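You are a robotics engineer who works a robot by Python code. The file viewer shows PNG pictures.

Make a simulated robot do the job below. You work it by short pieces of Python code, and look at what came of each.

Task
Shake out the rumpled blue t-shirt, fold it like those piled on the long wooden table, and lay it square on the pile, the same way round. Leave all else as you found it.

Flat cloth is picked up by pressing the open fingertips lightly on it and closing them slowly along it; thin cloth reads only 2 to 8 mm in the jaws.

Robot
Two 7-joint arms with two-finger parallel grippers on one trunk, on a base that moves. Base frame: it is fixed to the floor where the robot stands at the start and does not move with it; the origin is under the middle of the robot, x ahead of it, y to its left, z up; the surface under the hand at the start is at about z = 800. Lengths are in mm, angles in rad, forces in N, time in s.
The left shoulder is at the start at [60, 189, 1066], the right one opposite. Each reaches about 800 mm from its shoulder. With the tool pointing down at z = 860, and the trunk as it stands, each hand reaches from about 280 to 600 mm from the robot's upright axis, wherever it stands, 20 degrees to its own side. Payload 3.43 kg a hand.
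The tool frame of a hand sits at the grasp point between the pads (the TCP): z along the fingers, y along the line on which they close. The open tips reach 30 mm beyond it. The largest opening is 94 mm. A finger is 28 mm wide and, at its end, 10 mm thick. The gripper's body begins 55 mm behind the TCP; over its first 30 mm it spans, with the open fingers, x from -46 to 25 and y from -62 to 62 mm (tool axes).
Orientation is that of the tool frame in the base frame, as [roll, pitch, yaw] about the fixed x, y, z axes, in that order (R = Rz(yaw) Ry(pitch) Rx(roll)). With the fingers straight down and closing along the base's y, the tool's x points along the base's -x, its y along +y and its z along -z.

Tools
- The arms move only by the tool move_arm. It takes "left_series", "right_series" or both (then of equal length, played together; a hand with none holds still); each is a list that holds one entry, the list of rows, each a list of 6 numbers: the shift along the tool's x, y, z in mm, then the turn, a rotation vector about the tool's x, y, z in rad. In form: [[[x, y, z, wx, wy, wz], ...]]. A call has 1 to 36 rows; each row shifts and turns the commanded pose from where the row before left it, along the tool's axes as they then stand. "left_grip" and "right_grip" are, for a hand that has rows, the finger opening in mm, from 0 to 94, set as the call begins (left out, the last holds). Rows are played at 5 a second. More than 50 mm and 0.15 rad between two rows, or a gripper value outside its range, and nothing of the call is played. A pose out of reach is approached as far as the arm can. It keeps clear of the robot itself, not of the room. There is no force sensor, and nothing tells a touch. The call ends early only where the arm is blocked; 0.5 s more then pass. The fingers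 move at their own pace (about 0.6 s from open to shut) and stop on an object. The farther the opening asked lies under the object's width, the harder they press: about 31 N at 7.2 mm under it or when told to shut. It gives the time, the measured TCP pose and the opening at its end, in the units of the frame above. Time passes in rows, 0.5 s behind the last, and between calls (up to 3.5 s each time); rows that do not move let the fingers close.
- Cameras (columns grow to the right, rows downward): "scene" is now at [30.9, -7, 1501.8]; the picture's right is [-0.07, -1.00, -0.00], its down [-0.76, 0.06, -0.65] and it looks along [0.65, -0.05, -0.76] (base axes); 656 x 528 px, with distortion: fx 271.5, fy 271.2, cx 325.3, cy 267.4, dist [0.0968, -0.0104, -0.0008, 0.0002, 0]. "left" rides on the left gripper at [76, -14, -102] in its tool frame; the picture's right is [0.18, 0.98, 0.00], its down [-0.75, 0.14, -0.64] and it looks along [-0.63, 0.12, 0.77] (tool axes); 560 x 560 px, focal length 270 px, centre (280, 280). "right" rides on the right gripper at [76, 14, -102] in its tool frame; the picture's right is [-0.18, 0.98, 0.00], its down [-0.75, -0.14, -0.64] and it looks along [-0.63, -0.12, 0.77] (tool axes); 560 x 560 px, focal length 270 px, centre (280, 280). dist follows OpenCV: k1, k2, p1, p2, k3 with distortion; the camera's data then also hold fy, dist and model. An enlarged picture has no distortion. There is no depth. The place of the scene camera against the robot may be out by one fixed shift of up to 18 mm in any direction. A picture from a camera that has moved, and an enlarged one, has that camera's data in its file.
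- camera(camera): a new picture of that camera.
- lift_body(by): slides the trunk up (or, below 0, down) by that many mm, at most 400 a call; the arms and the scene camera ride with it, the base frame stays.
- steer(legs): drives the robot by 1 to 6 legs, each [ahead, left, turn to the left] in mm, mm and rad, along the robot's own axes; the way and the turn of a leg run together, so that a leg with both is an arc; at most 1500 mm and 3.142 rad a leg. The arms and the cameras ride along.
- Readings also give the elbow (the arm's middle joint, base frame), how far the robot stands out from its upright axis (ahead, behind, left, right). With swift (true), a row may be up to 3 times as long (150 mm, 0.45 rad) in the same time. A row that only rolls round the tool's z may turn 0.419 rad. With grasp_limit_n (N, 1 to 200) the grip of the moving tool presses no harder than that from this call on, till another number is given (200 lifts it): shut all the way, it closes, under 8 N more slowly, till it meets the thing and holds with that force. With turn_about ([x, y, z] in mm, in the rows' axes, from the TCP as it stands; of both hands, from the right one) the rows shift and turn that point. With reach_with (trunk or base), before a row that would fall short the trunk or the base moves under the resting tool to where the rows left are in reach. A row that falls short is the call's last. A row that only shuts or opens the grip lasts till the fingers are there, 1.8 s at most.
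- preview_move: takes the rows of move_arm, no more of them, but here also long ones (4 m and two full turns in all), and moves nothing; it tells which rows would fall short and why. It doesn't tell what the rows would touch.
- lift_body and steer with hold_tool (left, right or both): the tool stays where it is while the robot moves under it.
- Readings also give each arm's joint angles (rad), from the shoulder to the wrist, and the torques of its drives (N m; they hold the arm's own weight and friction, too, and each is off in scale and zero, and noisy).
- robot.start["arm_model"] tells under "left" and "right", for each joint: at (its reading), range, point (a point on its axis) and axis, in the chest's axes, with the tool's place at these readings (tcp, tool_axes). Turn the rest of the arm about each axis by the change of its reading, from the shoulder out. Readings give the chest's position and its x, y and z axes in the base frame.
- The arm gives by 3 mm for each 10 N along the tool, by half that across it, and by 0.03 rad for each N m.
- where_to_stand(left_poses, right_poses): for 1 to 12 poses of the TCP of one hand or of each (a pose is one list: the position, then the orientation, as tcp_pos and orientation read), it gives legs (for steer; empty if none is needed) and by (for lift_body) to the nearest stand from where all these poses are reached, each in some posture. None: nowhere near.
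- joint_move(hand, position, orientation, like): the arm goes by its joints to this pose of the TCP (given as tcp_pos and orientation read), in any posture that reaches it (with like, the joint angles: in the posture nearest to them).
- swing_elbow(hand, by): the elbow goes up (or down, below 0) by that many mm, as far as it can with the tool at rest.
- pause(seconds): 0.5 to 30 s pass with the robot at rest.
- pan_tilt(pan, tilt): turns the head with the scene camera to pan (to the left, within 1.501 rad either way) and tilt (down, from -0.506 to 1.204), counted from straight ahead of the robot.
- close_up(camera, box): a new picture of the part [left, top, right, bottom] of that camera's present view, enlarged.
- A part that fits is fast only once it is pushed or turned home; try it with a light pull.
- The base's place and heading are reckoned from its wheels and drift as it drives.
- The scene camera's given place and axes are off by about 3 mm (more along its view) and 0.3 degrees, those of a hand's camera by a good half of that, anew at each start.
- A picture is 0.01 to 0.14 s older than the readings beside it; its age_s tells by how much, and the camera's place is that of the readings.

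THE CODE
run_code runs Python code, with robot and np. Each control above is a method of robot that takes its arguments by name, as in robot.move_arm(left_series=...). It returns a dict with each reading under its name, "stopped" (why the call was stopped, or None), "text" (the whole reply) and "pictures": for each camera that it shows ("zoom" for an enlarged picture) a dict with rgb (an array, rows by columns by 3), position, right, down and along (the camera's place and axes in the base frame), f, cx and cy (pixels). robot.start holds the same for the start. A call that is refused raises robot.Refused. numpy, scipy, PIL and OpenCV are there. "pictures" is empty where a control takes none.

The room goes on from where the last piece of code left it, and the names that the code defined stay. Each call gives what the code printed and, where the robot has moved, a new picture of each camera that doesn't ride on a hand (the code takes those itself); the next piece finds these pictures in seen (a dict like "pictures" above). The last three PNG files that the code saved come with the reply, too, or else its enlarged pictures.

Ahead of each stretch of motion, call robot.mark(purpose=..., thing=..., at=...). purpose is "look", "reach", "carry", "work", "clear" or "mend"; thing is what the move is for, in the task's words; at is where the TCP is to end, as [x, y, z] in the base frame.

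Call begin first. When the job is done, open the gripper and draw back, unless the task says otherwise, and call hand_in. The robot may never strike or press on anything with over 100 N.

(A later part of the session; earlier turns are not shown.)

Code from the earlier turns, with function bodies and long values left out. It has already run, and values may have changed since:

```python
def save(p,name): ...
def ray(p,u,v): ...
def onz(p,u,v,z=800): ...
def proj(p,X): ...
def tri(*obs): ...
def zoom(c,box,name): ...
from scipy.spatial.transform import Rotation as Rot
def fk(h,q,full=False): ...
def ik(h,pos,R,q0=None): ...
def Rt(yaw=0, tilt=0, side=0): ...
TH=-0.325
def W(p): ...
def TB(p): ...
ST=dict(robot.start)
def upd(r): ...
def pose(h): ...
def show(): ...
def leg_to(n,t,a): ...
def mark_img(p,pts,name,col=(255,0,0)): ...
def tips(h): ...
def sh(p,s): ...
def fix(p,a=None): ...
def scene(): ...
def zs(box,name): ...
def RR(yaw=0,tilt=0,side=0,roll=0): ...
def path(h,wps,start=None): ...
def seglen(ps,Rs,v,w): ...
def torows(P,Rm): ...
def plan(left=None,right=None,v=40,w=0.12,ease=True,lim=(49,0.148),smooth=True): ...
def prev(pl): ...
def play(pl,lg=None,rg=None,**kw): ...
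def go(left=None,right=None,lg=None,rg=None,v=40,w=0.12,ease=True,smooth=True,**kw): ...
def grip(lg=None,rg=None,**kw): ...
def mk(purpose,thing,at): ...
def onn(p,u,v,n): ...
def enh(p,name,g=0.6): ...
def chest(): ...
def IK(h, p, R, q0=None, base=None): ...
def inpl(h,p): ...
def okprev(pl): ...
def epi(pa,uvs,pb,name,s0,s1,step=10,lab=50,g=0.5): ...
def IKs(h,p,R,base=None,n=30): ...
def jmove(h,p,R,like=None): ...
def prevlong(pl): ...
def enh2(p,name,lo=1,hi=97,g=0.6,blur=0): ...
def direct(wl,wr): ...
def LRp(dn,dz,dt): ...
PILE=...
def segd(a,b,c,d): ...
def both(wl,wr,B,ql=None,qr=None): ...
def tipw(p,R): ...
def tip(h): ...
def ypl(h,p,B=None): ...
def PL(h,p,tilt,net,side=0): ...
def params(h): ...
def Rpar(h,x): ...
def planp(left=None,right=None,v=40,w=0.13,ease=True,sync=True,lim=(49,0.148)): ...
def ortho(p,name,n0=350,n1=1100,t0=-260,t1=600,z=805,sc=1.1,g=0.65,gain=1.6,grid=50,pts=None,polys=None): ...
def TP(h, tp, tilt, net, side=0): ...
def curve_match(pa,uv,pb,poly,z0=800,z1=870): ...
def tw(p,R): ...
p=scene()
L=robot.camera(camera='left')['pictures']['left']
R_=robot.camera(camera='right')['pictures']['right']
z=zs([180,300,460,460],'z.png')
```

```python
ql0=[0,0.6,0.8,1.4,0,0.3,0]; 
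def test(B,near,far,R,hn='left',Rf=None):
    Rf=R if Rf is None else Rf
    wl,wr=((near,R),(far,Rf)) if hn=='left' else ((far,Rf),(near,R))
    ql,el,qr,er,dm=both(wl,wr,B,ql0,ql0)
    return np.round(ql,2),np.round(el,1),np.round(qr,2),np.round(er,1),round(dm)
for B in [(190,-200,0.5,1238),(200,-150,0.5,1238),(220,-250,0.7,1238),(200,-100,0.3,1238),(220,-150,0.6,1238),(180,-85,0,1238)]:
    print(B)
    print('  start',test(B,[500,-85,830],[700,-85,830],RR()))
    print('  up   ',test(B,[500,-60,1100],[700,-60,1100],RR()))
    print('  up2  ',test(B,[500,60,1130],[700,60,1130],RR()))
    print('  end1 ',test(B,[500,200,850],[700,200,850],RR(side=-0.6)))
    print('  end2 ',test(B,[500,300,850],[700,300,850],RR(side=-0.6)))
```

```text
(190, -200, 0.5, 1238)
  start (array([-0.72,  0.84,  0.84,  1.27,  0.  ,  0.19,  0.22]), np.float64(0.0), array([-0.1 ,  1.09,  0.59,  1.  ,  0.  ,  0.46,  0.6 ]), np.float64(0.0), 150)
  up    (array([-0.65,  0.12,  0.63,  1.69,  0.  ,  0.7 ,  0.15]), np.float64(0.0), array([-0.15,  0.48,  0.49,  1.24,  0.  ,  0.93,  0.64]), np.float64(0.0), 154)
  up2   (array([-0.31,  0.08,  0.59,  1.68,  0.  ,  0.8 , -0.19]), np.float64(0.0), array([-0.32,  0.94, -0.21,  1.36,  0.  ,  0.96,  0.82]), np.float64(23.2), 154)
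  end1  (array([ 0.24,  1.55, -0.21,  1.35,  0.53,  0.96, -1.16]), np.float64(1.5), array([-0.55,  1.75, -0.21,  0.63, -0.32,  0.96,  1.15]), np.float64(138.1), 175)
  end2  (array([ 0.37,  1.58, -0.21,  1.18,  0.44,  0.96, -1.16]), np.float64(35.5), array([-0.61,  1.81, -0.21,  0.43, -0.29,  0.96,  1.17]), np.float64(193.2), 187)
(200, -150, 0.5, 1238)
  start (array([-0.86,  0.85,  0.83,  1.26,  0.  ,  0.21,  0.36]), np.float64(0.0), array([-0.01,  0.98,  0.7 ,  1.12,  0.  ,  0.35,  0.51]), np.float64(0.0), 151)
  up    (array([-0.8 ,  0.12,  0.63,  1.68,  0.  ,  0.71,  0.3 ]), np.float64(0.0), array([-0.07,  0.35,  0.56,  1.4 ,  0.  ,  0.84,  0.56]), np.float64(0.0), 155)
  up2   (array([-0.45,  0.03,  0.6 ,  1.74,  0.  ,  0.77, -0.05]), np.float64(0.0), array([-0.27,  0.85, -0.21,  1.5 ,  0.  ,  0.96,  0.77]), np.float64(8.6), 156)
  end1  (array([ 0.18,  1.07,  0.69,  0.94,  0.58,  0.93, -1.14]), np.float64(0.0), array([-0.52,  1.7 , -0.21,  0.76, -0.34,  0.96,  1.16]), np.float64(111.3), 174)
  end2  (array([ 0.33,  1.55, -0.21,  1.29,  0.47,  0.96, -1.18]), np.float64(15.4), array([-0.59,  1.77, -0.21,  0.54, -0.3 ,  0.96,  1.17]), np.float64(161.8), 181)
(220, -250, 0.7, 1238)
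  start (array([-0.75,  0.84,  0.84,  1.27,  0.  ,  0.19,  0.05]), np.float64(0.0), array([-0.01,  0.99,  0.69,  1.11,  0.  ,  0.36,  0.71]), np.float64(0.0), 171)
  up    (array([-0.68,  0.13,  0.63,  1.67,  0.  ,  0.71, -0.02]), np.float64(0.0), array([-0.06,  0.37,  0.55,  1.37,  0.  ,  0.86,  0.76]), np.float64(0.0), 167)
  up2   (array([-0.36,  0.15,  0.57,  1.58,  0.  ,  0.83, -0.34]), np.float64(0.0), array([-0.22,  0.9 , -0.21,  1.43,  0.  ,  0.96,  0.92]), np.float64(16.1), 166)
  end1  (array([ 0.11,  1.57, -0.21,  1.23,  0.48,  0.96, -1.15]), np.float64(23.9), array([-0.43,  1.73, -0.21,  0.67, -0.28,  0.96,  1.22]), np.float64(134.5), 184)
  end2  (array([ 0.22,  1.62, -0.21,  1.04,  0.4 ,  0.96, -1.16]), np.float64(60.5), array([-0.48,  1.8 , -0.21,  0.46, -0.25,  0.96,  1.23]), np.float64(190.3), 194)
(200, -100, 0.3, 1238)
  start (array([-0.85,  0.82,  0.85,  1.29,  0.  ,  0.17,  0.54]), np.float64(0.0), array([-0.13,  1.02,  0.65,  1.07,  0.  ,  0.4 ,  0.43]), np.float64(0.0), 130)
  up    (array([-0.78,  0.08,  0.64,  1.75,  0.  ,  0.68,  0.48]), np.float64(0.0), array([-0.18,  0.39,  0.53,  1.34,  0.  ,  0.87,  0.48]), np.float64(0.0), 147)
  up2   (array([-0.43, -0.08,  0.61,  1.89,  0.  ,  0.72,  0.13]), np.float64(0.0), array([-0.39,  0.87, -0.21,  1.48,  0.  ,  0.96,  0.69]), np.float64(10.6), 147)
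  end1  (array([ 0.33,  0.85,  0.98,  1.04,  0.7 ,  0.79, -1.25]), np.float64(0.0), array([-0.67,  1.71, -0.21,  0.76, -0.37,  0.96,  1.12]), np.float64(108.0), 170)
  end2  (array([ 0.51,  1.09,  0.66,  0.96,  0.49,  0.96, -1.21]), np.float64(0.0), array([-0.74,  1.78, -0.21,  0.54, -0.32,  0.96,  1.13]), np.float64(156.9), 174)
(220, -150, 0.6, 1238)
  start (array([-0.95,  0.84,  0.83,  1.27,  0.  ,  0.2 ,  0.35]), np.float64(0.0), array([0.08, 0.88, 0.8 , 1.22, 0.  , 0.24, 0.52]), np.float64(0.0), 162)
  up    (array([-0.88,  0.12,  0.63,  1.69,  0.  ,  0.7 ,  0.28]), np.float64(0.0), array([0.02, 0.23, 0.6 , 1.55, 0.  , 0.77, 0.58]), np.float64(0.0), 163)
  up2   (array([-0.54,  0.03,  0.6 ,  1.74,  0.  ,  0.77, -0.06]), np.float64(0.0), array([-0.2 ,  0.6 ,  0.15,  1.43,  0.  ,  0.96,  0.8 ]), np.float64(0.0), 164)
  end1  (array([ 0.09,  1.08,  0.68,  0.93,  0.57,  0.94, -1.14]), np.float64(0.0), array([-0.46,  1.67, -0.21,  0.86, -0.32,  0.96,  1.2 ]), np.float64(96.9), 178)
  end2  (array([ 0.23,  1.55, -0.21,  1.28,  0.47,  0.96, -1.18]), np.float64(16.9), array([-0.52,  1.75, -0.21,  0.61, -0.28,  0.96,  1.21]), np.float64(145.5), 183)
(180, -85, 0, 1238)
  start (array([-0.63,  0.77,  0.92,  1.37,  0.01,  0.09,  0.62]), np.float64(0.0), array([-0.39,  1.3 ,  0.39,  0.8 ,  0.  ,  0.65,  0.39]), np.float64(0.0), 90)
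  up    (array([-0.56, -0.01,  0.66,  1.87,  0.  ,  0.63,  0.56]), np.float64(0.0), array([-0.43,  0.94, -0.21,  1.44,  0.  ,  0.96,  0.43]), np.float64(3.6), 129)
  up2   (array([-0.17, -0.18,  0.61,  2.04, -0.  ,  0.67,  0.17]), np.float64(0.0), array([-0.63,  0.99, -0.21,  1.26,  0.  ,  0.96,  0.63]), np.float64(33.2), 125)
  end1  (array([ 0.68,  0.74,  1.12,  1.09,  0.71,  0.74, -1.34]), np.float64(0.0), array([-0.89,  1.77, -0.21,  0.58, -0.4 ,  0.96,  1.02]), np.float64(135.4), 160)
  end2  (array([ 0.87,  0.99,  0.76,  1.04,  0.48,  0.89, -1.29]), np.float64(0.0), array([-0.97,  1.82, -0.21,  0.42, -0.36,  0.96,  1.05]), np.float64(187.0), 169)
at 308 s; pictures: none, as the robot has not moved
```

```python
def T2(B,t,z,side,nn=500,nf=700,tn=0,tf=0,sn=None):
    sn=side if sn is None else sn
    r=test(B,[nn,t,z],[nf,t,z],RR(0,tn,sn),'right',RR(0,tf,side))
    print('   ',(t,z,side),'L',r[0],r[1],'R',r[2],r[3],'d',r[4])
for n,h,c in [(190,-0.45,1200),(170,-0.45,1160),(190,-0.6,1160),(170,-0.3,1160)]:
    for tb in [0,40]:
        B=(n,tb,h,c); print(B)
        T2(B,-85,830,0); T2(B,-230,1000,0)
    B=(n,340,h,c); print(B)
    T2(B,200,1000,-0.4); T2(B,310,850,-0.8); T2(B,260,850,-0.8)
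print(TB(onz(p,68,441,0)),TB(onz(p,20,425,0)))
```

```text
(190, 0, -0.45, 1200)
    (-85, 830, 0) L [-0.1   0.93  0.64  1.1  -0.    0.47  0.55] 0.0 R [-0.76  0.7   0.85  1.37  0.01  0.23  0.31] 0.0 d 146
    (-230, 1000, 0) L [-0.34  0.98  0.1   1.1   0.    0.96  0.79] 0.0 R [-0.35  0.2   0.73  1.71  0.    0.51 -0.1 ] 0.0 d 163
(190, 40, -0.45, 1200)
    (-85, 830, 0) L [-0.17  1.01  0.57  1.02 -0.    0.54  0.62] 0.0 R [-0.65  0.68  0.87  1.4   0.01  0.2   0.2 ] 0.0 d 148
    (-230, 1000, 0) L [-0.39  1.19 -0.21  1.16  0.    0.96  0.84] 10.2 R [-0.23  0.22  0.72  1.68  0.    0.52 -0.22] 0.0 d 161
(190, 340, -0.45, 1200)
    (200, 1000, -0.4) L [-0.05  0.44  0.73  1.28  0.65  0.6  -0.03] 0.0 R [-0.83  0.24  0.83  1.52 -0.54  0.78  0.81] 0.0 d 164
    (310, 850, -0.8) L [ 0.38  0.73  1.19  0.84  1.28  0.84 -1.05] 0.0 R [-1.19  1.43 -0.21  1.6  -0.68  0.96  1.3 ] 19.2 d 120
    (260, 850, -0.8) L [ 0.25  0.74  1.21  0.77  1.36  0.8  -0.98] 0.0 R [-1.11  1.43 -0.21  1.66 -0.76  0.96  1.32] 4.9 d 125
(170, 0, -0.45, 1160)
    (-85, 830, 0) L [-0.08  0.87  0.6   1.11 -0.    0.57  0.53] 0.0 R [-0.75  0.62  0.8   1.39  0.    0.33  0.29] 0.0 d 150
    (-230, 1000, 0) L [-0.31  1.07 -0.21  1.28  0.    0.96  0.76] 11.9 R [-0.35  0.18  0.66  1.65  0.    0.66 -0.1 ] 0.0 d 153
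(170, 40, -0.45, 1160)
    (-85, 830, 0) L [-0.15  0.95  0.53  1.02 -0.    0.63  0.6 ] 0.0 R [-0.64  0.6   0.82  1.42  0.    0.31  0.19] 0.0 d 153
    (-230, 1000, 0) L [-0.36  1.12 -0.21  1.17  0.    0.96  0.81] 23.1 R [-0.24  0.19  0.65  1.63  0.    0.67 -0.21] 0.0 d 152
(170, 340, -0.45, 1160)
    (200, 1000, -0.4) L [-0.03  0.45  0.62  1.26  0.56  0.7   0.06] 0.0 R [-0.81  0.24  0.72  1.51 -0.49  0.89  0.71] 0.0 d 153
    (310, 850, -0.8) L [ 0.38  0.66  1.1   0.93  1.22  0.86 -0.96] 0.0 R [-1.15  1.31 -0.21  1.65 -0.7   0.96  1.25] 27.1 d 123
    (260, 850, -0.8) L [ 0.26  0.67  1.12  0.86  1.29  0.82 -0.9 ] 0.0 R [-1.07  1.31 -0.21  1.72 -0.77  0.96  1.27] 13.0 d 121
(190, 0, -0.6, 1160)
    (-85, 830, 0) L [ 0.07  0.72  0.72  1.27 -0.    0.43  0.53] 0.0 R [-0.87  0.64  0.78  1.37  0.    0.35  0.27] 0.0 d 160
    (-230, 1000, 0) L [-0.18  0.73  0.3   1.15 -0.    0.96  0.78] 0.0 R [-0.49  0.2   0.65  1.62  0.    0.67 -0.11] 0.0 d 163
(190, 40, -0.6, 1160)
    (-85, 830, 0) L [-0.01  0.79  0.66  1.2  -0.    0.49  0.61] 0.0 R [-0.77  0.62  0.8   1.4   0.    0.33  0.17] 0.0 d 164
    (-230, 1000, 0) L [-0.24  1.04 -0.21  1.33 -0.    0.96  0.84] 6.1 R [-0.38  0.22  0.64  1.59  0.    0.69 -0.22] 0.0 d 163
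(190, 340, -0.6, 1160)
    (200, 1000, -0.4) L [ 0.12  0.27  0.73  1.42  0.63  0.62 -0.03] 0.0 R [-0.94  0.26  0.71  1.48 -0.49  0.89  0.69] 0.0 d 162
    (310, 850, -0.8) L [ 0.58  0.51  1.27  1.    1.25  0.86 -1.08] 0.0 R [-1.28  1.32 -0.21  1.64 -0.71  0.96  1.24] 27.3 d 95
    (260, 850, -0.8) L [ 0.44  0.5   1.31  0.93  1.34  0.82 -1.01] 0.0 R [-1.2   1.31 -0.21  1.7  -0.78  0.96  1.25] 13.4 d 119
(170, 0, -0.3, 1160)
    (-85, 830, 0) L [-0.24  0.98  0.51  0.99 -0.    0.66  0.54] 0.0 R [-0.63  0.56  0.85  1.48  0.    0.26  0.32] 0.0 d 138
    (-230, 1000, 0) L [-0.45  1.12 -0.21  1.17  0.    0.96  0.75] 23.7 R [-0.2   0.09  0.68  1.77  0.    0.6  -0.1 ] 0.0 d 146
(170, 40, -0.3, 1160)
    (-85, 830, 0) L [-0.3   1.08  0.43  0.9   0.    0.74  0.6 ] 0.0 R [-0.52  0.53  0.87  1.51  0.    0.23  0.21] 0.0 d 139
    (-230, 1000, 0) L [-0.5   1.18 -0.21  1.06  0.    0.96  0.8 ] 35.5 R [-0.08  0.11  0.68  1.75  0.    0.61 -0.22] 0.0 d 148
(170, 340, -0.3, 1160)
    (200, 1000, -0.4) L [-0.19  0.57  0.54  1.15  0.52  0.76  0.13] 0.0 R [-0.69  0.15  0.76  1.61 -0.5   0.85  0.77] 0.0 d 147
    (310, 850, -0.8) L [ 0.19  0.76  1.    0.88  1.21  0.87 -0.88] 0.0 R [-1.05  1.3  -0.21  1.72 -0.67  0.96  1.3 ] 20.8 d 112
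    (260, 850, -0.8) L [ 0.07  0.78  1.    0.81  1.26  0.82 -0.81] 0.0 R [-0.97  1.3  -0.21  1.78 -0.74  0.96  1.32] 6.2 d 105
[ 612.907 1466.405    0.   ] [ 694.331 1739.501   -0.   ]
at 308 s; pictures: none, as the robot has not moved
```

```python
l0=params('left'); r0=params('right'); print(l0.round(2),r0.round(2))
pl=planp(left=[[664,521,875,0,0,1.57],[660,500,980,0,0,1.3]],
         right=[[560,27,905,0.55,0,0],[540,40,1000,0.3,0,0]],v=35)
ok=okprev(pl)
if ok:
    mk('clear','blue t-shirt',[660,500,980])
    grip(lg=24,rg=26)
    play(pl); show()
    p=scene(); ortho(p,'o.png',n0=380,n1=950,t0=-620,t1=620,z=808,sc=1.0)
    R_=robot.camera(camera='right')['pictures']['right']; enh(R_,'r.png',0.8)
    ortho(R_,'o2.png',n0=420,n1=820,t0=-260,t1=300,z=812,sc=1.8,g=1.0,gain=1.0)
```

```text
[673.58 521.37 851.9   -0.     0.     1.57] [585.32  26.69 876.1    0.54  -0.03   0.01]
6 rows: right hand would fall short: row 2, 3 (row 2: the arm would meet the robot's body; short by 25.0 mm and 0.017 rad; the last pose is in reach with the trunk moved by -100.0 mm; with reach_with the robot looks for a place from which the rows are in reach)
at 308 s; pictures: scene
```

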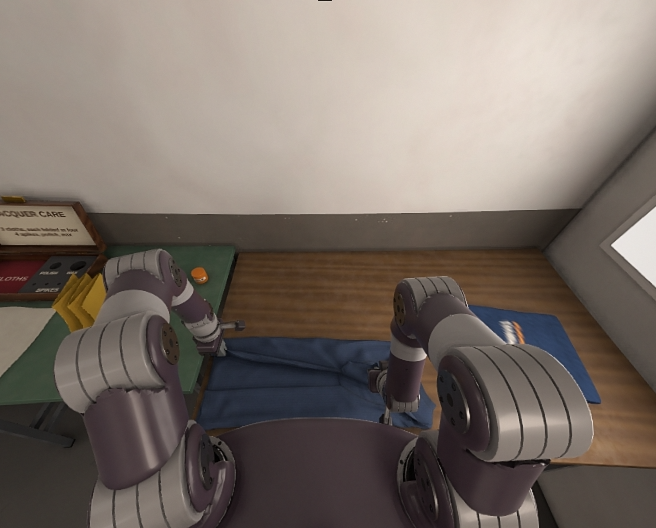

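```python
pl=planp(left=[[664,521,880,0,0,1.57],[670,490,980,0,0,1.3]],
         right=[[583,27,910,0.48,0,0],[590,40,1000,0.15,0,0.1]],v=35)
ok=okprev(pl)
if ok:
    mk('clear','blue t-shirt',[670,490,980])
    grip(lg=24,rg=26)
    play(pl); show()
    p=scene(); ortho(p,'o.png',n0=380,n1=950,t0=-620,t1=620,z=808,sc=1.0)
    R_=robot.camera(camera='right')['pictures']['right']; enh(R_,'r.png',0.8)
    ortho(R_,'o2.png',n0=420,n1=820,t0=-260,t1=300,z=812,sc=1.8,g=1.0,gain=1.0)
```

```text
5 rows: every row is in reach
left [672.6 490.3 979.9] z [ 0.  0. -1.] y [-0.96  0.26 -0.  ] w 24.3 q [ 0.28  0.4   0.75  1.59 -0.    0.4   1.02]
right [590.5  40.7 998.9] z [ 0.15  0.02 -0.99] y [-0.1  1.   0. ] w 26.1 q [-0.1   0.03  0.93  2.02  0.03  0.01 -0.02]
base [265.1 202.6   0. ] 0.002 chest z 1242.2 t 310.4
at 310 s; pictures: scene, o.png, r.png, o2.png
```

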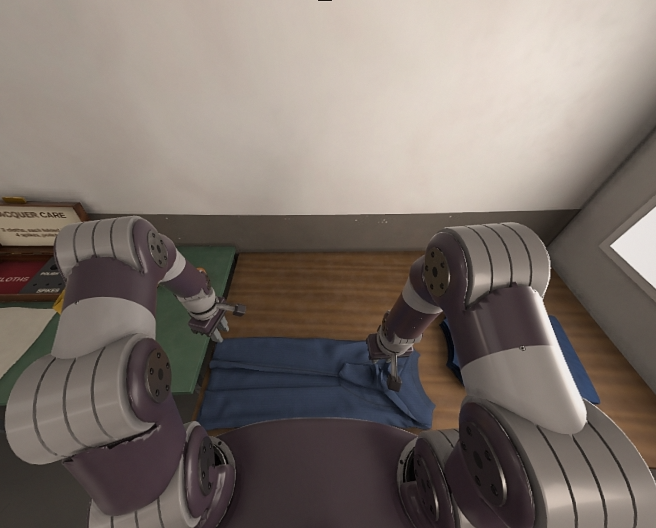

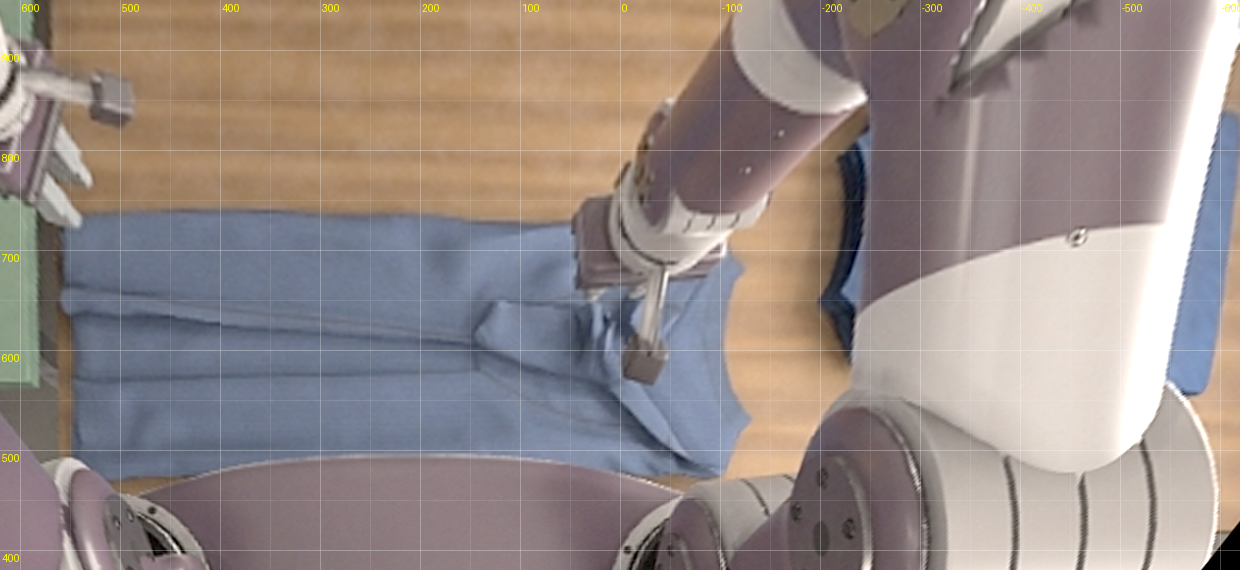

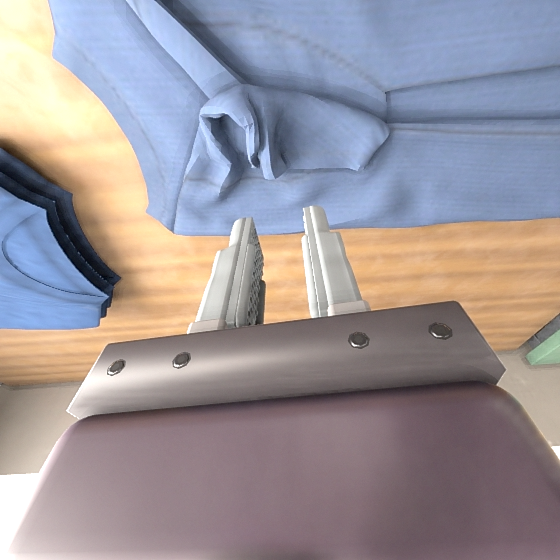

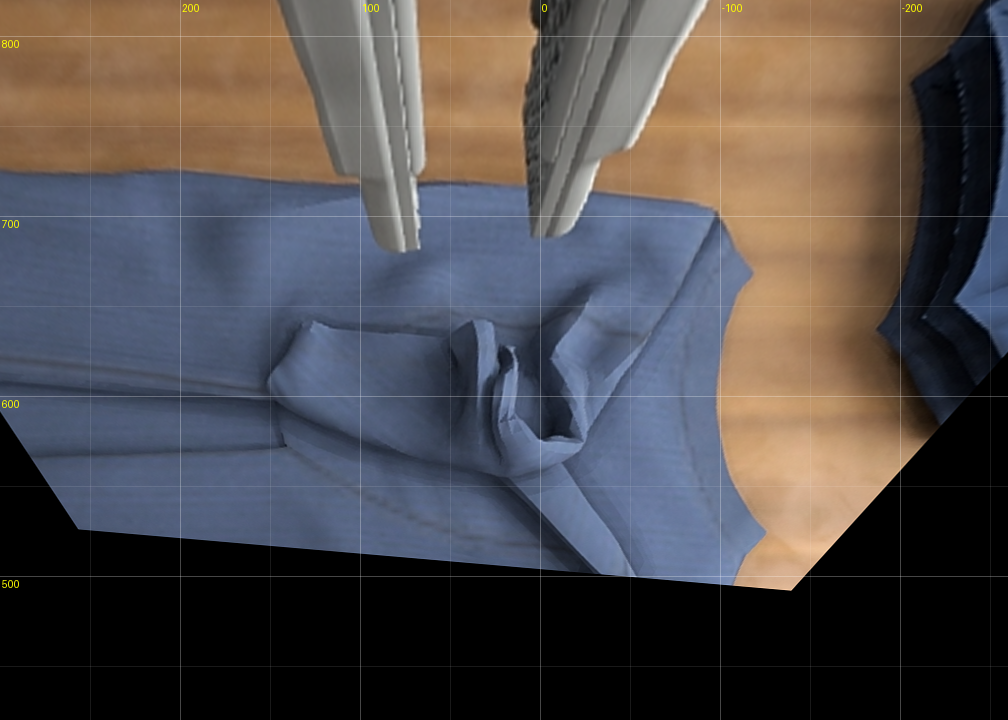

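```python
zr=zoom('right',[150,40,410,240],'zr.png'); enh(zr,'zr.png',0.9)
z=zs([325,325,445,435],'z.png'); enh(z,'z.png',0.7)
L=robot.camera(camera='left')['pictures']['left']; enh(L,'l.png',0.8)
print(TB(zr['position']),TB(z['position']),TB(L['position']))
```

```text
[ 496.326   47.466 1087.7  ] [ 293.888  186.667 1683.201] [ 663.118  413.38  1082.7  ]
at 310 s; pictures: zr.png, z.png, l.png
```

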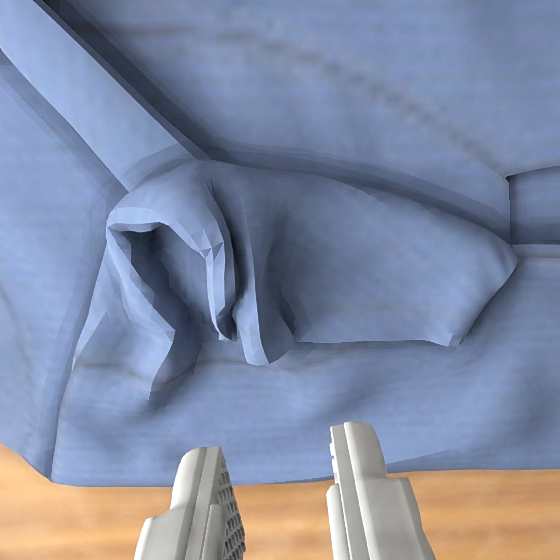

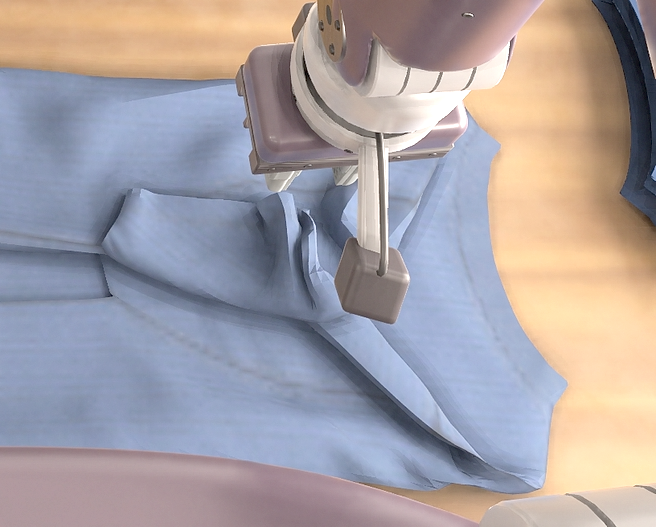

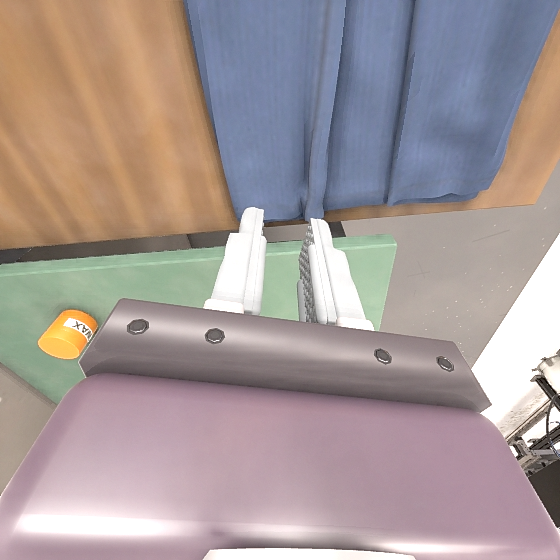

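```python
for a,b in [((460,345),(135,190)),((266,363),(292,195)),((232,338),(308,212)),((222,245),(320,272)),((517,257),(103,248)),((510,177),(112,296))]:
    r=tri((zr,*a),(z,*b)); print(r if not isinstance(r,tuple) else (TB(r[0]).round(0),r[1]))
```

```text
(array([634., 126., 834.]), [3.2, 3.2])
(array([613.,  36., 875.]), [5.3, 5.3])
(array([612.,  22., 853.]), [4.6, 4.6])
(array([547.,  35., 942.]), [2.5, 2.5])
(array([600., 146., 829.]), [2.5, 2.5])
(array([573., 140., 821.]), [2.8, 2.8])
at 310 s; pictures: none, as the robot has not moved
```

```python
pl1=planp(right=[[652,30,915,0,0,-0.25],[661,28,861,0,0,-0.25]],v=40)
print(okprev(pl1))
for q in ([600,45,860],[505,72,856],[505,66,950]):
    print(IK('right',q,RR(-0.25,0,0))[0].round(2))
pl=planp(right=[[652,30,915,0,0,-0.25],[661,28,861,0,0,-0.25],[600,45,860,0,0,-0.25],[505,72,856,-0.05,0,-0.25],[505,66,950,-0.1,0,-0.15]],v=40)
print(okprev(pl))
```

```text
7 rows: every row is in reach
True
[-0.12  0.63  0.94  1.62 -0.02 -0.04  0.39]
[-0.32  0.49  1.2   1.73 -0.   -0.28  0.57]
[-0.29  0.12  1.06  2.06 -0.01 -0.1   0.55]
14 rows: right hand would fall short: row 13, 14 (row 13: the arm would meet the robot's body; short by 10.0 mm and 0.017 rad; the last pose is in reach with the trunk moved by 50.0 mm; with reach_with the robot looks for a place from which the rows are in reach)
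False
at 310 s; pictures: scene
```

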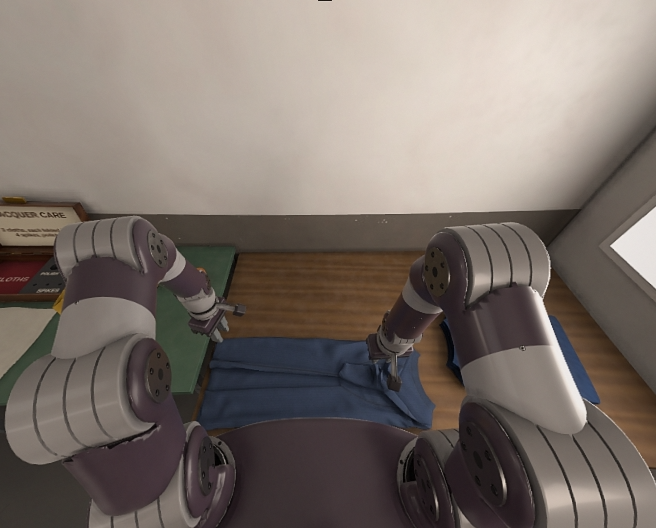

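```python
mk('mend','far sleeve of the blue t-shirt',[661,28,861])
play(pl1,rg=30); show()
R_=robot.camera(camera='right')['pictures']['right']; enh(R_,'r.png',0.8)
zr=zoom('right',[170,90,400,300],'zr.png'); enh(zr,'zr.png',0.9)
pl=planp(right=[[600,45,860,0,0,-0.25],[505,72,856,-0.05,0,-0.25],[512,68,900,-0.2,0,-0.2],[545,60,960,-0.15,0,-0.1]],v=28)
print(okprev(pl))
```

```text
left [671.8 488.7 980.3] z [ 0.  0. -1.] y [-0.97  0.26 -0.  ] w 24.3 q [ 0.28  0.4   0.75  1.59 -0.    0.4   1.03]
right [660.7  29.7 860.4] z [ 0. -0. -1.] y [ 0.24  0.97 -0.  ] w 29.9 q [-0.05  0.71  0.85  1.45 -0.    0.13  0.3 ]
base [265.1 202.6   0. ] 0.002 chest z 1242.2 t 312.4
11 rows: every row is in reach
True
at 312 s; pictures: scene, r.png, zr.png
```

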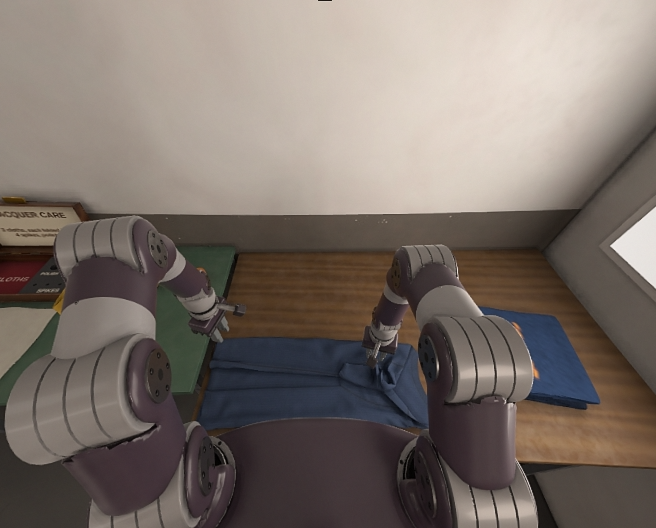

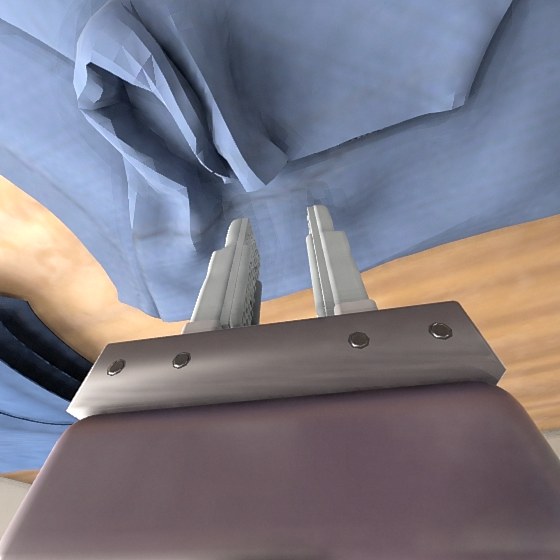

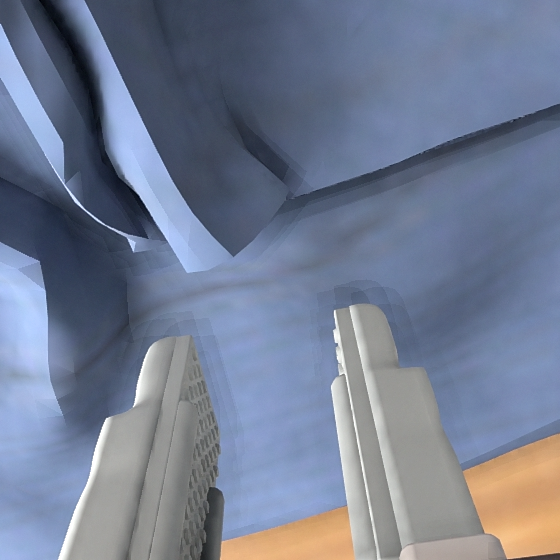

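```python
pl=planp(right=[[625,38,858,0,0,-0.25],[570,54,858,0,0,-0.25],[505,72,854,-0.05,0,-0.25],[512,68,900,-0.2,0,-0.2],[545,60,960,-0.15,0,-0.1]],v=28)
if okprev(pl):
    mk('mend','far sleeve of the blue t-shirt',[545,60,960])
    play(pl); show()
    p=scene(); ortho(p,'o.png',n0=380,n1=950,t0=-620,t1=620,z=808,sc=1.0)
    R_=robot.camera(camera='right')['pictures']['right']; enh(R_,'r.png',0.8)
    z=zs([315,325,445,435],'z.png'); enh(z,'z.png',0.7)
```

```text
11 rows: every row is in reach
left [672.2 490.3 980.1] z [ 0. -0. -1.] y [-0.96  0.27 -0.  ] w 24.3 q [0.28 0.38 0.79 1.56 0.   0.42 1.02]
right [544.5  60.  960.2] z [-0.15 -0.03 -0.99] y [ 0.1   0.99 -0.05] w 29.9 q [-0.21  0.26  0.88  1.93 -0.    0.22  0.32]
base [265.1 202.6   0. ] 0.002 chest z 1242.3 t 315.1
at 315 s; pictures: scene, o.png, r.png, z.png
```

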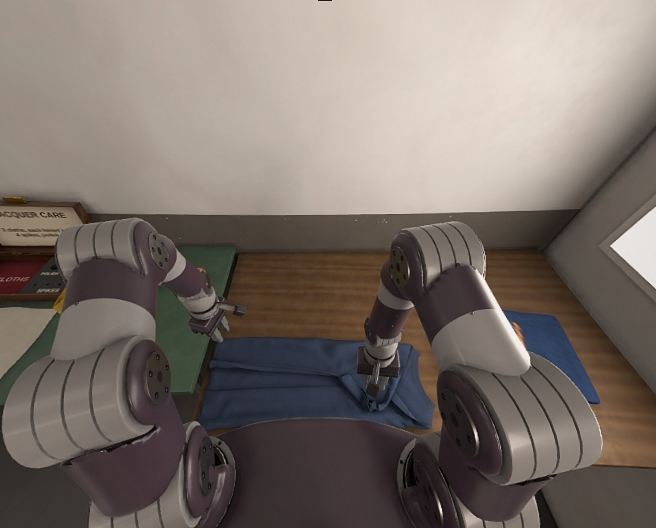

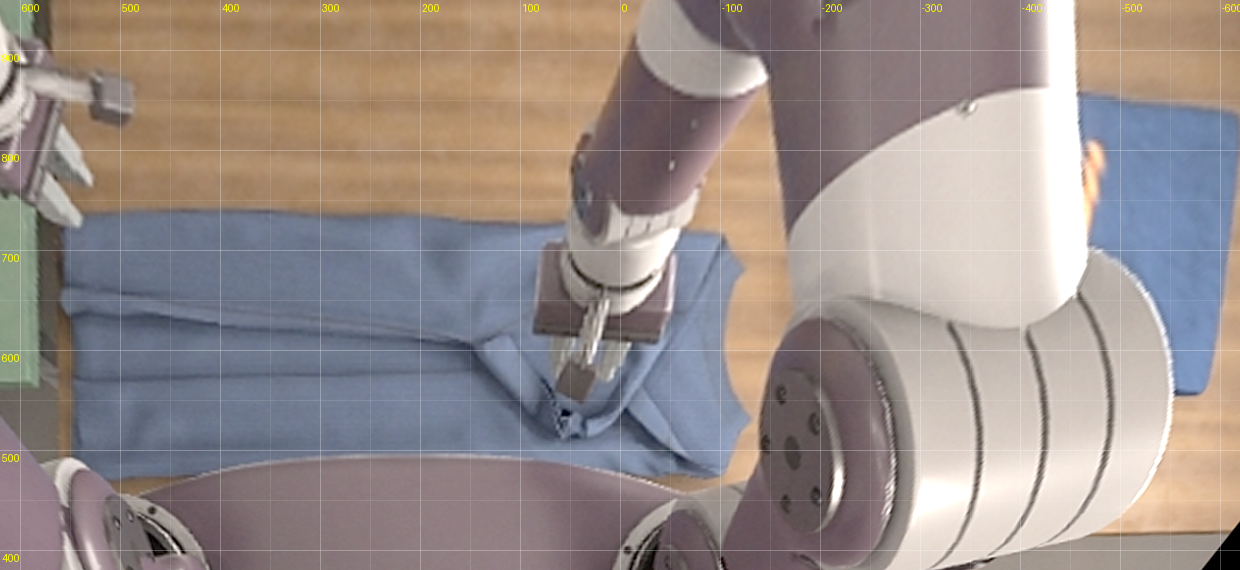

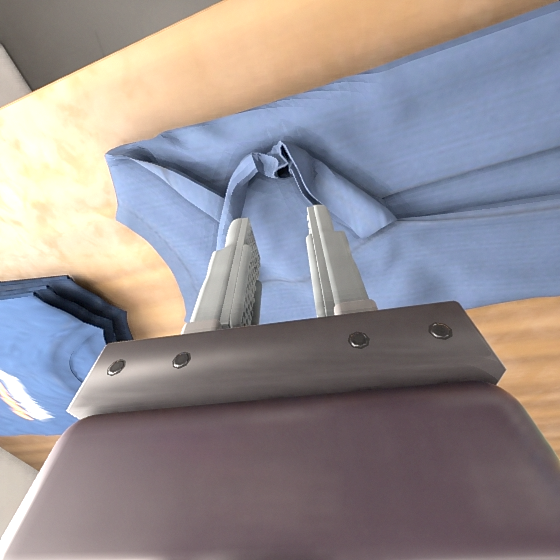

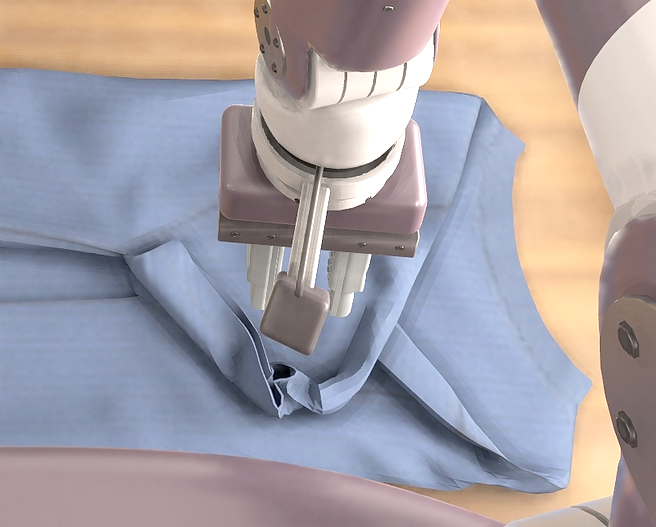

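```python
zr=zoom('right',[200,100,410,270],'zr.png'); enh(zr,'zr.png',0.9)
z=zs([335,365,400,420],'z.png'); enh(z,'z.png',0.7)
L=robot.camera(camera='left')['pictures']['left']
```

```text
at 315 s; pictures: zr.png, z.png
```

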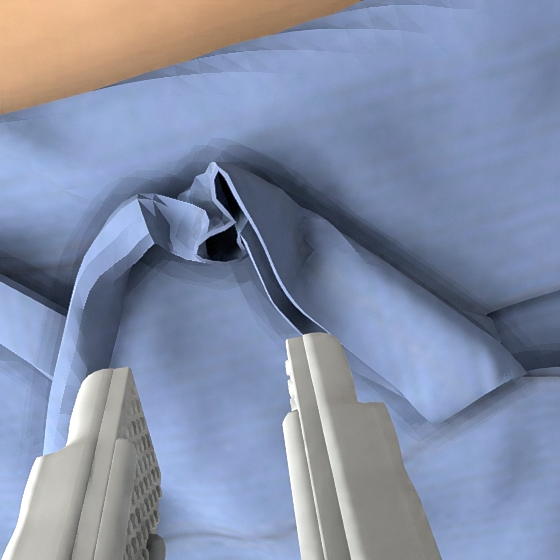

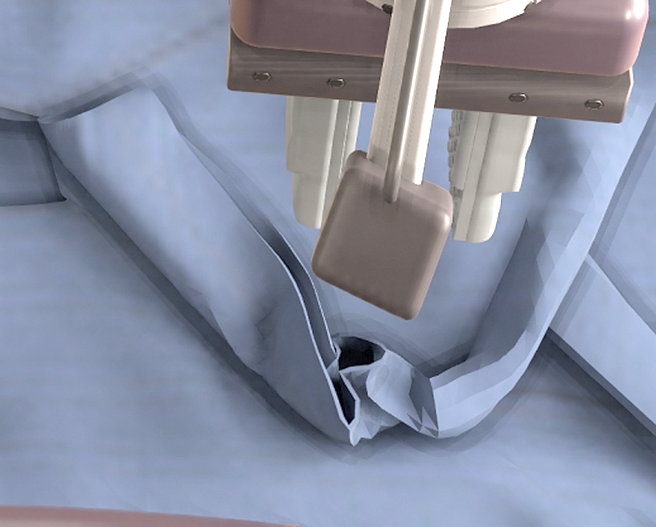

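```python
for a,b in [((214,163),(354,444)),((140,195),(437,436)),((433,424),(150,88)),((525,374),(40,121)),((207,211),(367,380)),((237,224),(333,368))]:
    r=tri((zr,*a),(z,*b)); print(r)
print(TB(zr['position']))
```

```text
(array([494.895, -99.22 , 849.759]), [0.9, 0.9])
(array([ 489.877, -122.691,  845.515]), [1.3, 1.3])
(array([610.79 , -85.356, 827.535]), [2.0, 2.0])
(array([613.781, -50.443, 821.941]), [1.8, 1.8])
(array([ 501.6  , -102.194,  884.254]), [0.3, 0.3])
(array([510.632, -99.441, 865.984]), [0.6, 0.6])
[ 486.113   85.918 1071.3  ]
at 315 s; pictures: none, as the robot has not moved
```

```python
def mapB(B):
    # maps table poses meant for stance B to the same poses relative to the robot as it stands
    x,y,a=ST['robot x, y, heading']; b=TB([x,y,0]); da=(a-TH)-B[2]; Rz=Rot.from_euler('z',da).as_matrix()
    return lambda p,R: (np.r_[b[:2],0]+Rz@(np.array(p,float)-np.array([B[0],B[1],0])),Rz@R)
def prevB(B,wl,wr):
    m=mapB(B)
    pl=plan(left=[m(*w) for w in wl],right=[m(*w) for w in wr],v=140,w=0.4,lim=(149,0.44),ease=False)
    return pl,okprev(pl)
S0=(190,-70,-0.45)
wl=[([697,-84,930],RR()),([697,-84,830],RR()),([697,-110,900],RR()),([697,-265,960],RR()),([697,-195,930],RR(0,0,-0.4)),([697,-125,845],RR(0,0,-0.8))]
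wr=[([490,-82,930],RR()),([490,-82,830],RR()),([490,-110,900],RR()),([490,-265,960],RR()),([490,-195,930],RR(0,0,-0.4)),([490,-125,845],RR(0,0,-0.8))]
for a,b in zip(wl,wr):
    ql,el,qr,er,dm=both(a,b,S0+(1242,),ql0,ql0); print(np.round(ql,2),round(el,1),np.round(qr,2),round(er,1),round(dm))
prevB(S0,wl,wr)[1]
```

```text
[ 0.05  0.65  0.73  1.33 -0.    0.44  0.4 ] 0.0 [-0.96  0.57  0.78  1.42  0.    0.36  0.5 ] 0.0 144
[ 0.05  0.97  0.72  1.13 -0.    0.33  0.4 ] 0.0 [-0.96  0.9   0.79  1.21  0.01  0.24  0.5 ] 0.0 148
[-0.01  0.77  0.71  1.24 -0.    0.43  0.46] 0.0 [-0.89  0.63  0.82  1.41  0.    0.28  0.44] 0.0 147
[-0.29  0.93  0.46  0.98  0.    0.78  0.74] 0.0 [-0.45  0.37  0.84  1.64  0.    0.29 -0.  ] 0.0 166
[-0.02  0.62  0.96  1.03  0.84  0.49 -0.27] 0.0 [-0.88  0.47  1.04  1.26 -0.63  0.64  0.99] 0.0 156
[ 0.31  0.93  1.17  0.68  1.36  0.81 -1.06] 0.0 [-1.16  1.57 -0.21  1.51 -0.71  0.96  1.33] 8.0 130
9 rows: right hand would fall short: row 9 (row 9: joint 6 at its end (1 is at the shoulder); short by 14.0 mm and 0.052 rad; another posture of the arm reaches the last pose; with reach_with the robot looks for a place from which the rows are in reach)
at 315 s; pictures: scene
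```

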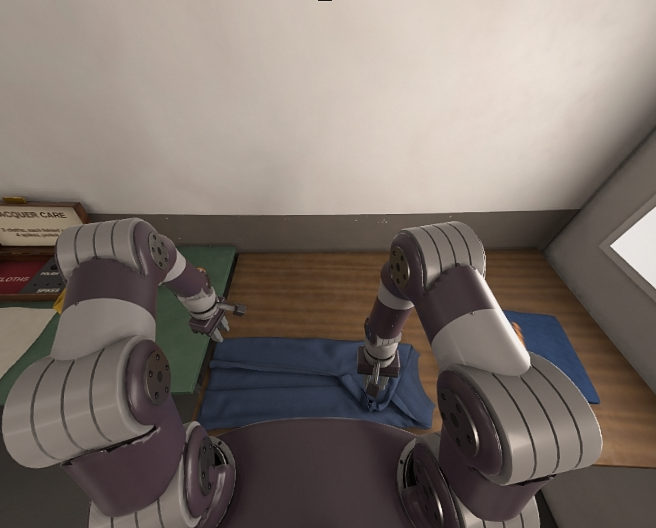

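```python
mk('reach','shoulders of the blue t-shirt',[697,-84,830])
upd(robot.steer(legs=[leg_to(*S0)])); show()
p=scene(); ortho(p,'o.png',n0=380,n1=950,t0=-620,t1=620,z=808,sc=1.0)
L=robot.camera(camera='left')['pictures']['left']; enh(L,'l.png',0.8)
ortho(L,'o2.png',n0=420,n1=820,t0=-260,t1=200,z=810,sc=2.0,g=1.0,gain=1.0)
```

```text
left [678.   10.1 980.7] z [ 0.  0. -1.] y [-0.76  0.65 -0.  ] w 24.3 q [0.28 0.38 0.79 1.56 0.   0.41 1.02]
right [ 380.4 -325.7  958.9] z [-0.15  0.04 -0.99] y [ 0.52  0.86 -0.05] w 29.9 q [-0.21  0.26  0.88  1.93 -0.    0.22  0.32]
base [189.4 -80.1   0. ] -0.44 chest z 1242.3 t 317.5
at 318 s; pictures: scene, o.png, l.png, o2.png
```

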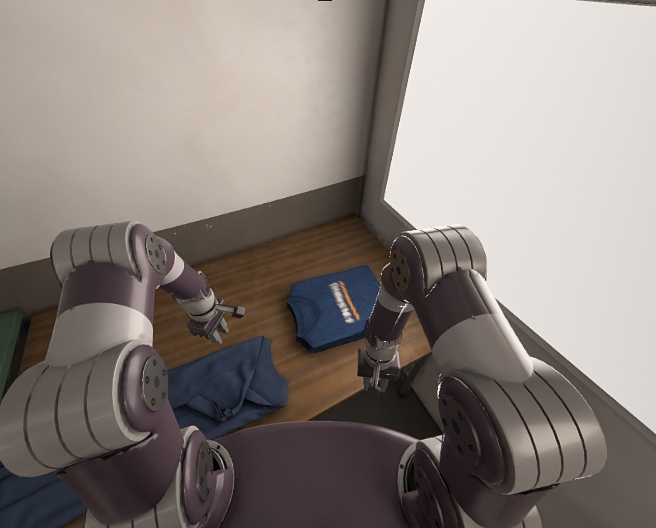

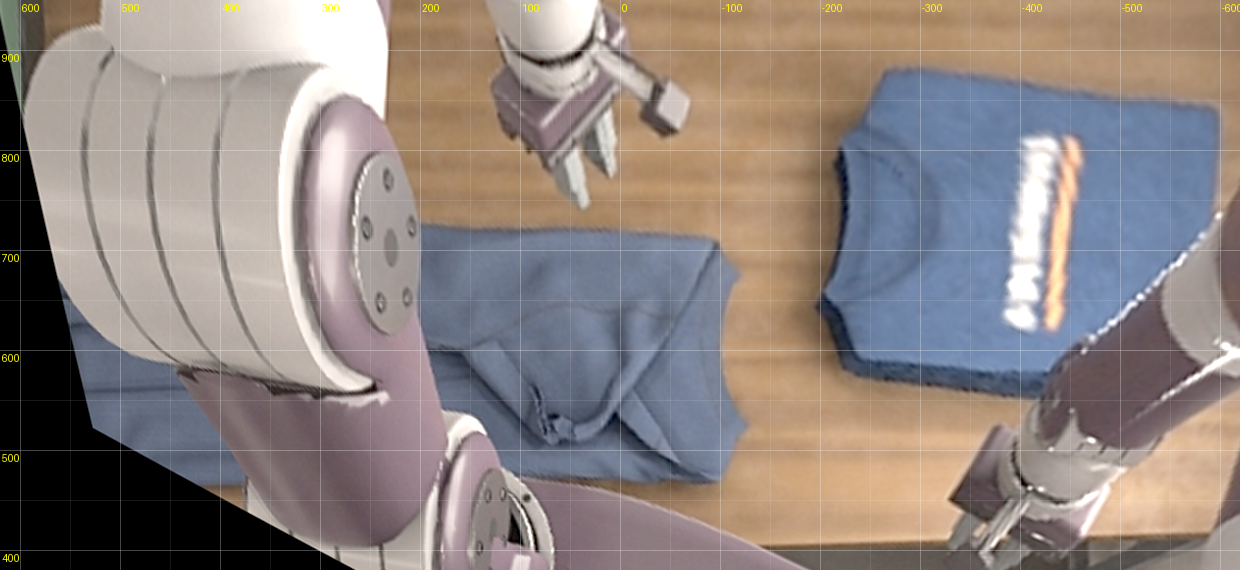

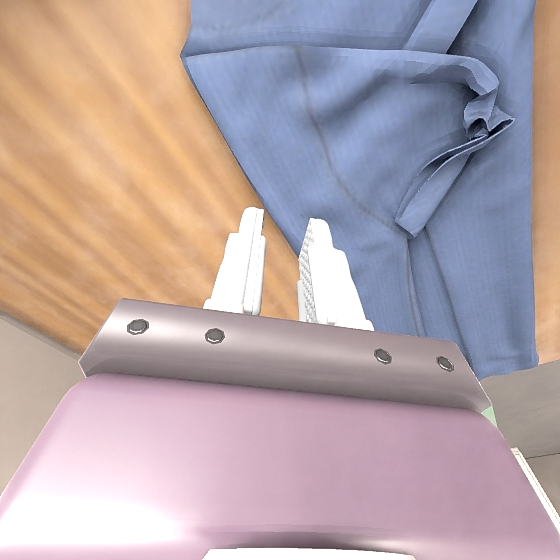

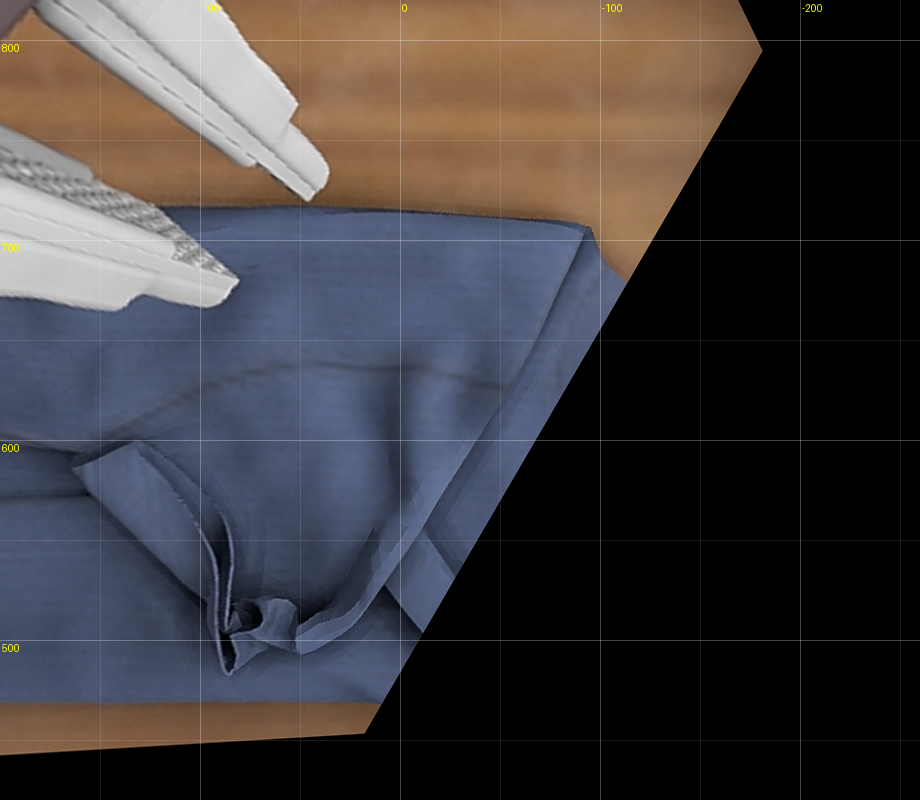

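```python
z=zs([175,325,305,435],'z.png'); 
ortho(z,'o2.png',n0=440,n1=760,t0=-160,t1=160,z=809,sc=3.0,grid=20)
zp=zs([275,250,405,360],'zp.png')
ortho(zp,'o3.png',n0=500,n1=900,t0=-620,t1=-160,z=858,sc=2.2,grid=50,polys=[[PILE[k] for k in list(PILE)[:6]]])
print(PILE)
```

```text
{'fold near': array([ 543.177, -543.03 ,  858.   ]), 'fold far': array([ 806.644, -579.67 ,  858.   ]), 'sh near': array([ 573.931, -238.063,  858.   ]), 'neck near': array([ 637.735, -201.983,  858.   ]), 'neck far': array([ 780.067, -219.191,  858.   ]), 'sh far': array([ 845.356, -264.955,  858.   ]), 'sw near': array([ 598.906, -417.167,  858.   ]), 'sw far': array([ 781.266, -440.038,  858.   ])}
at 318 s; pictures: o2.png, zp.png, o3.png
```

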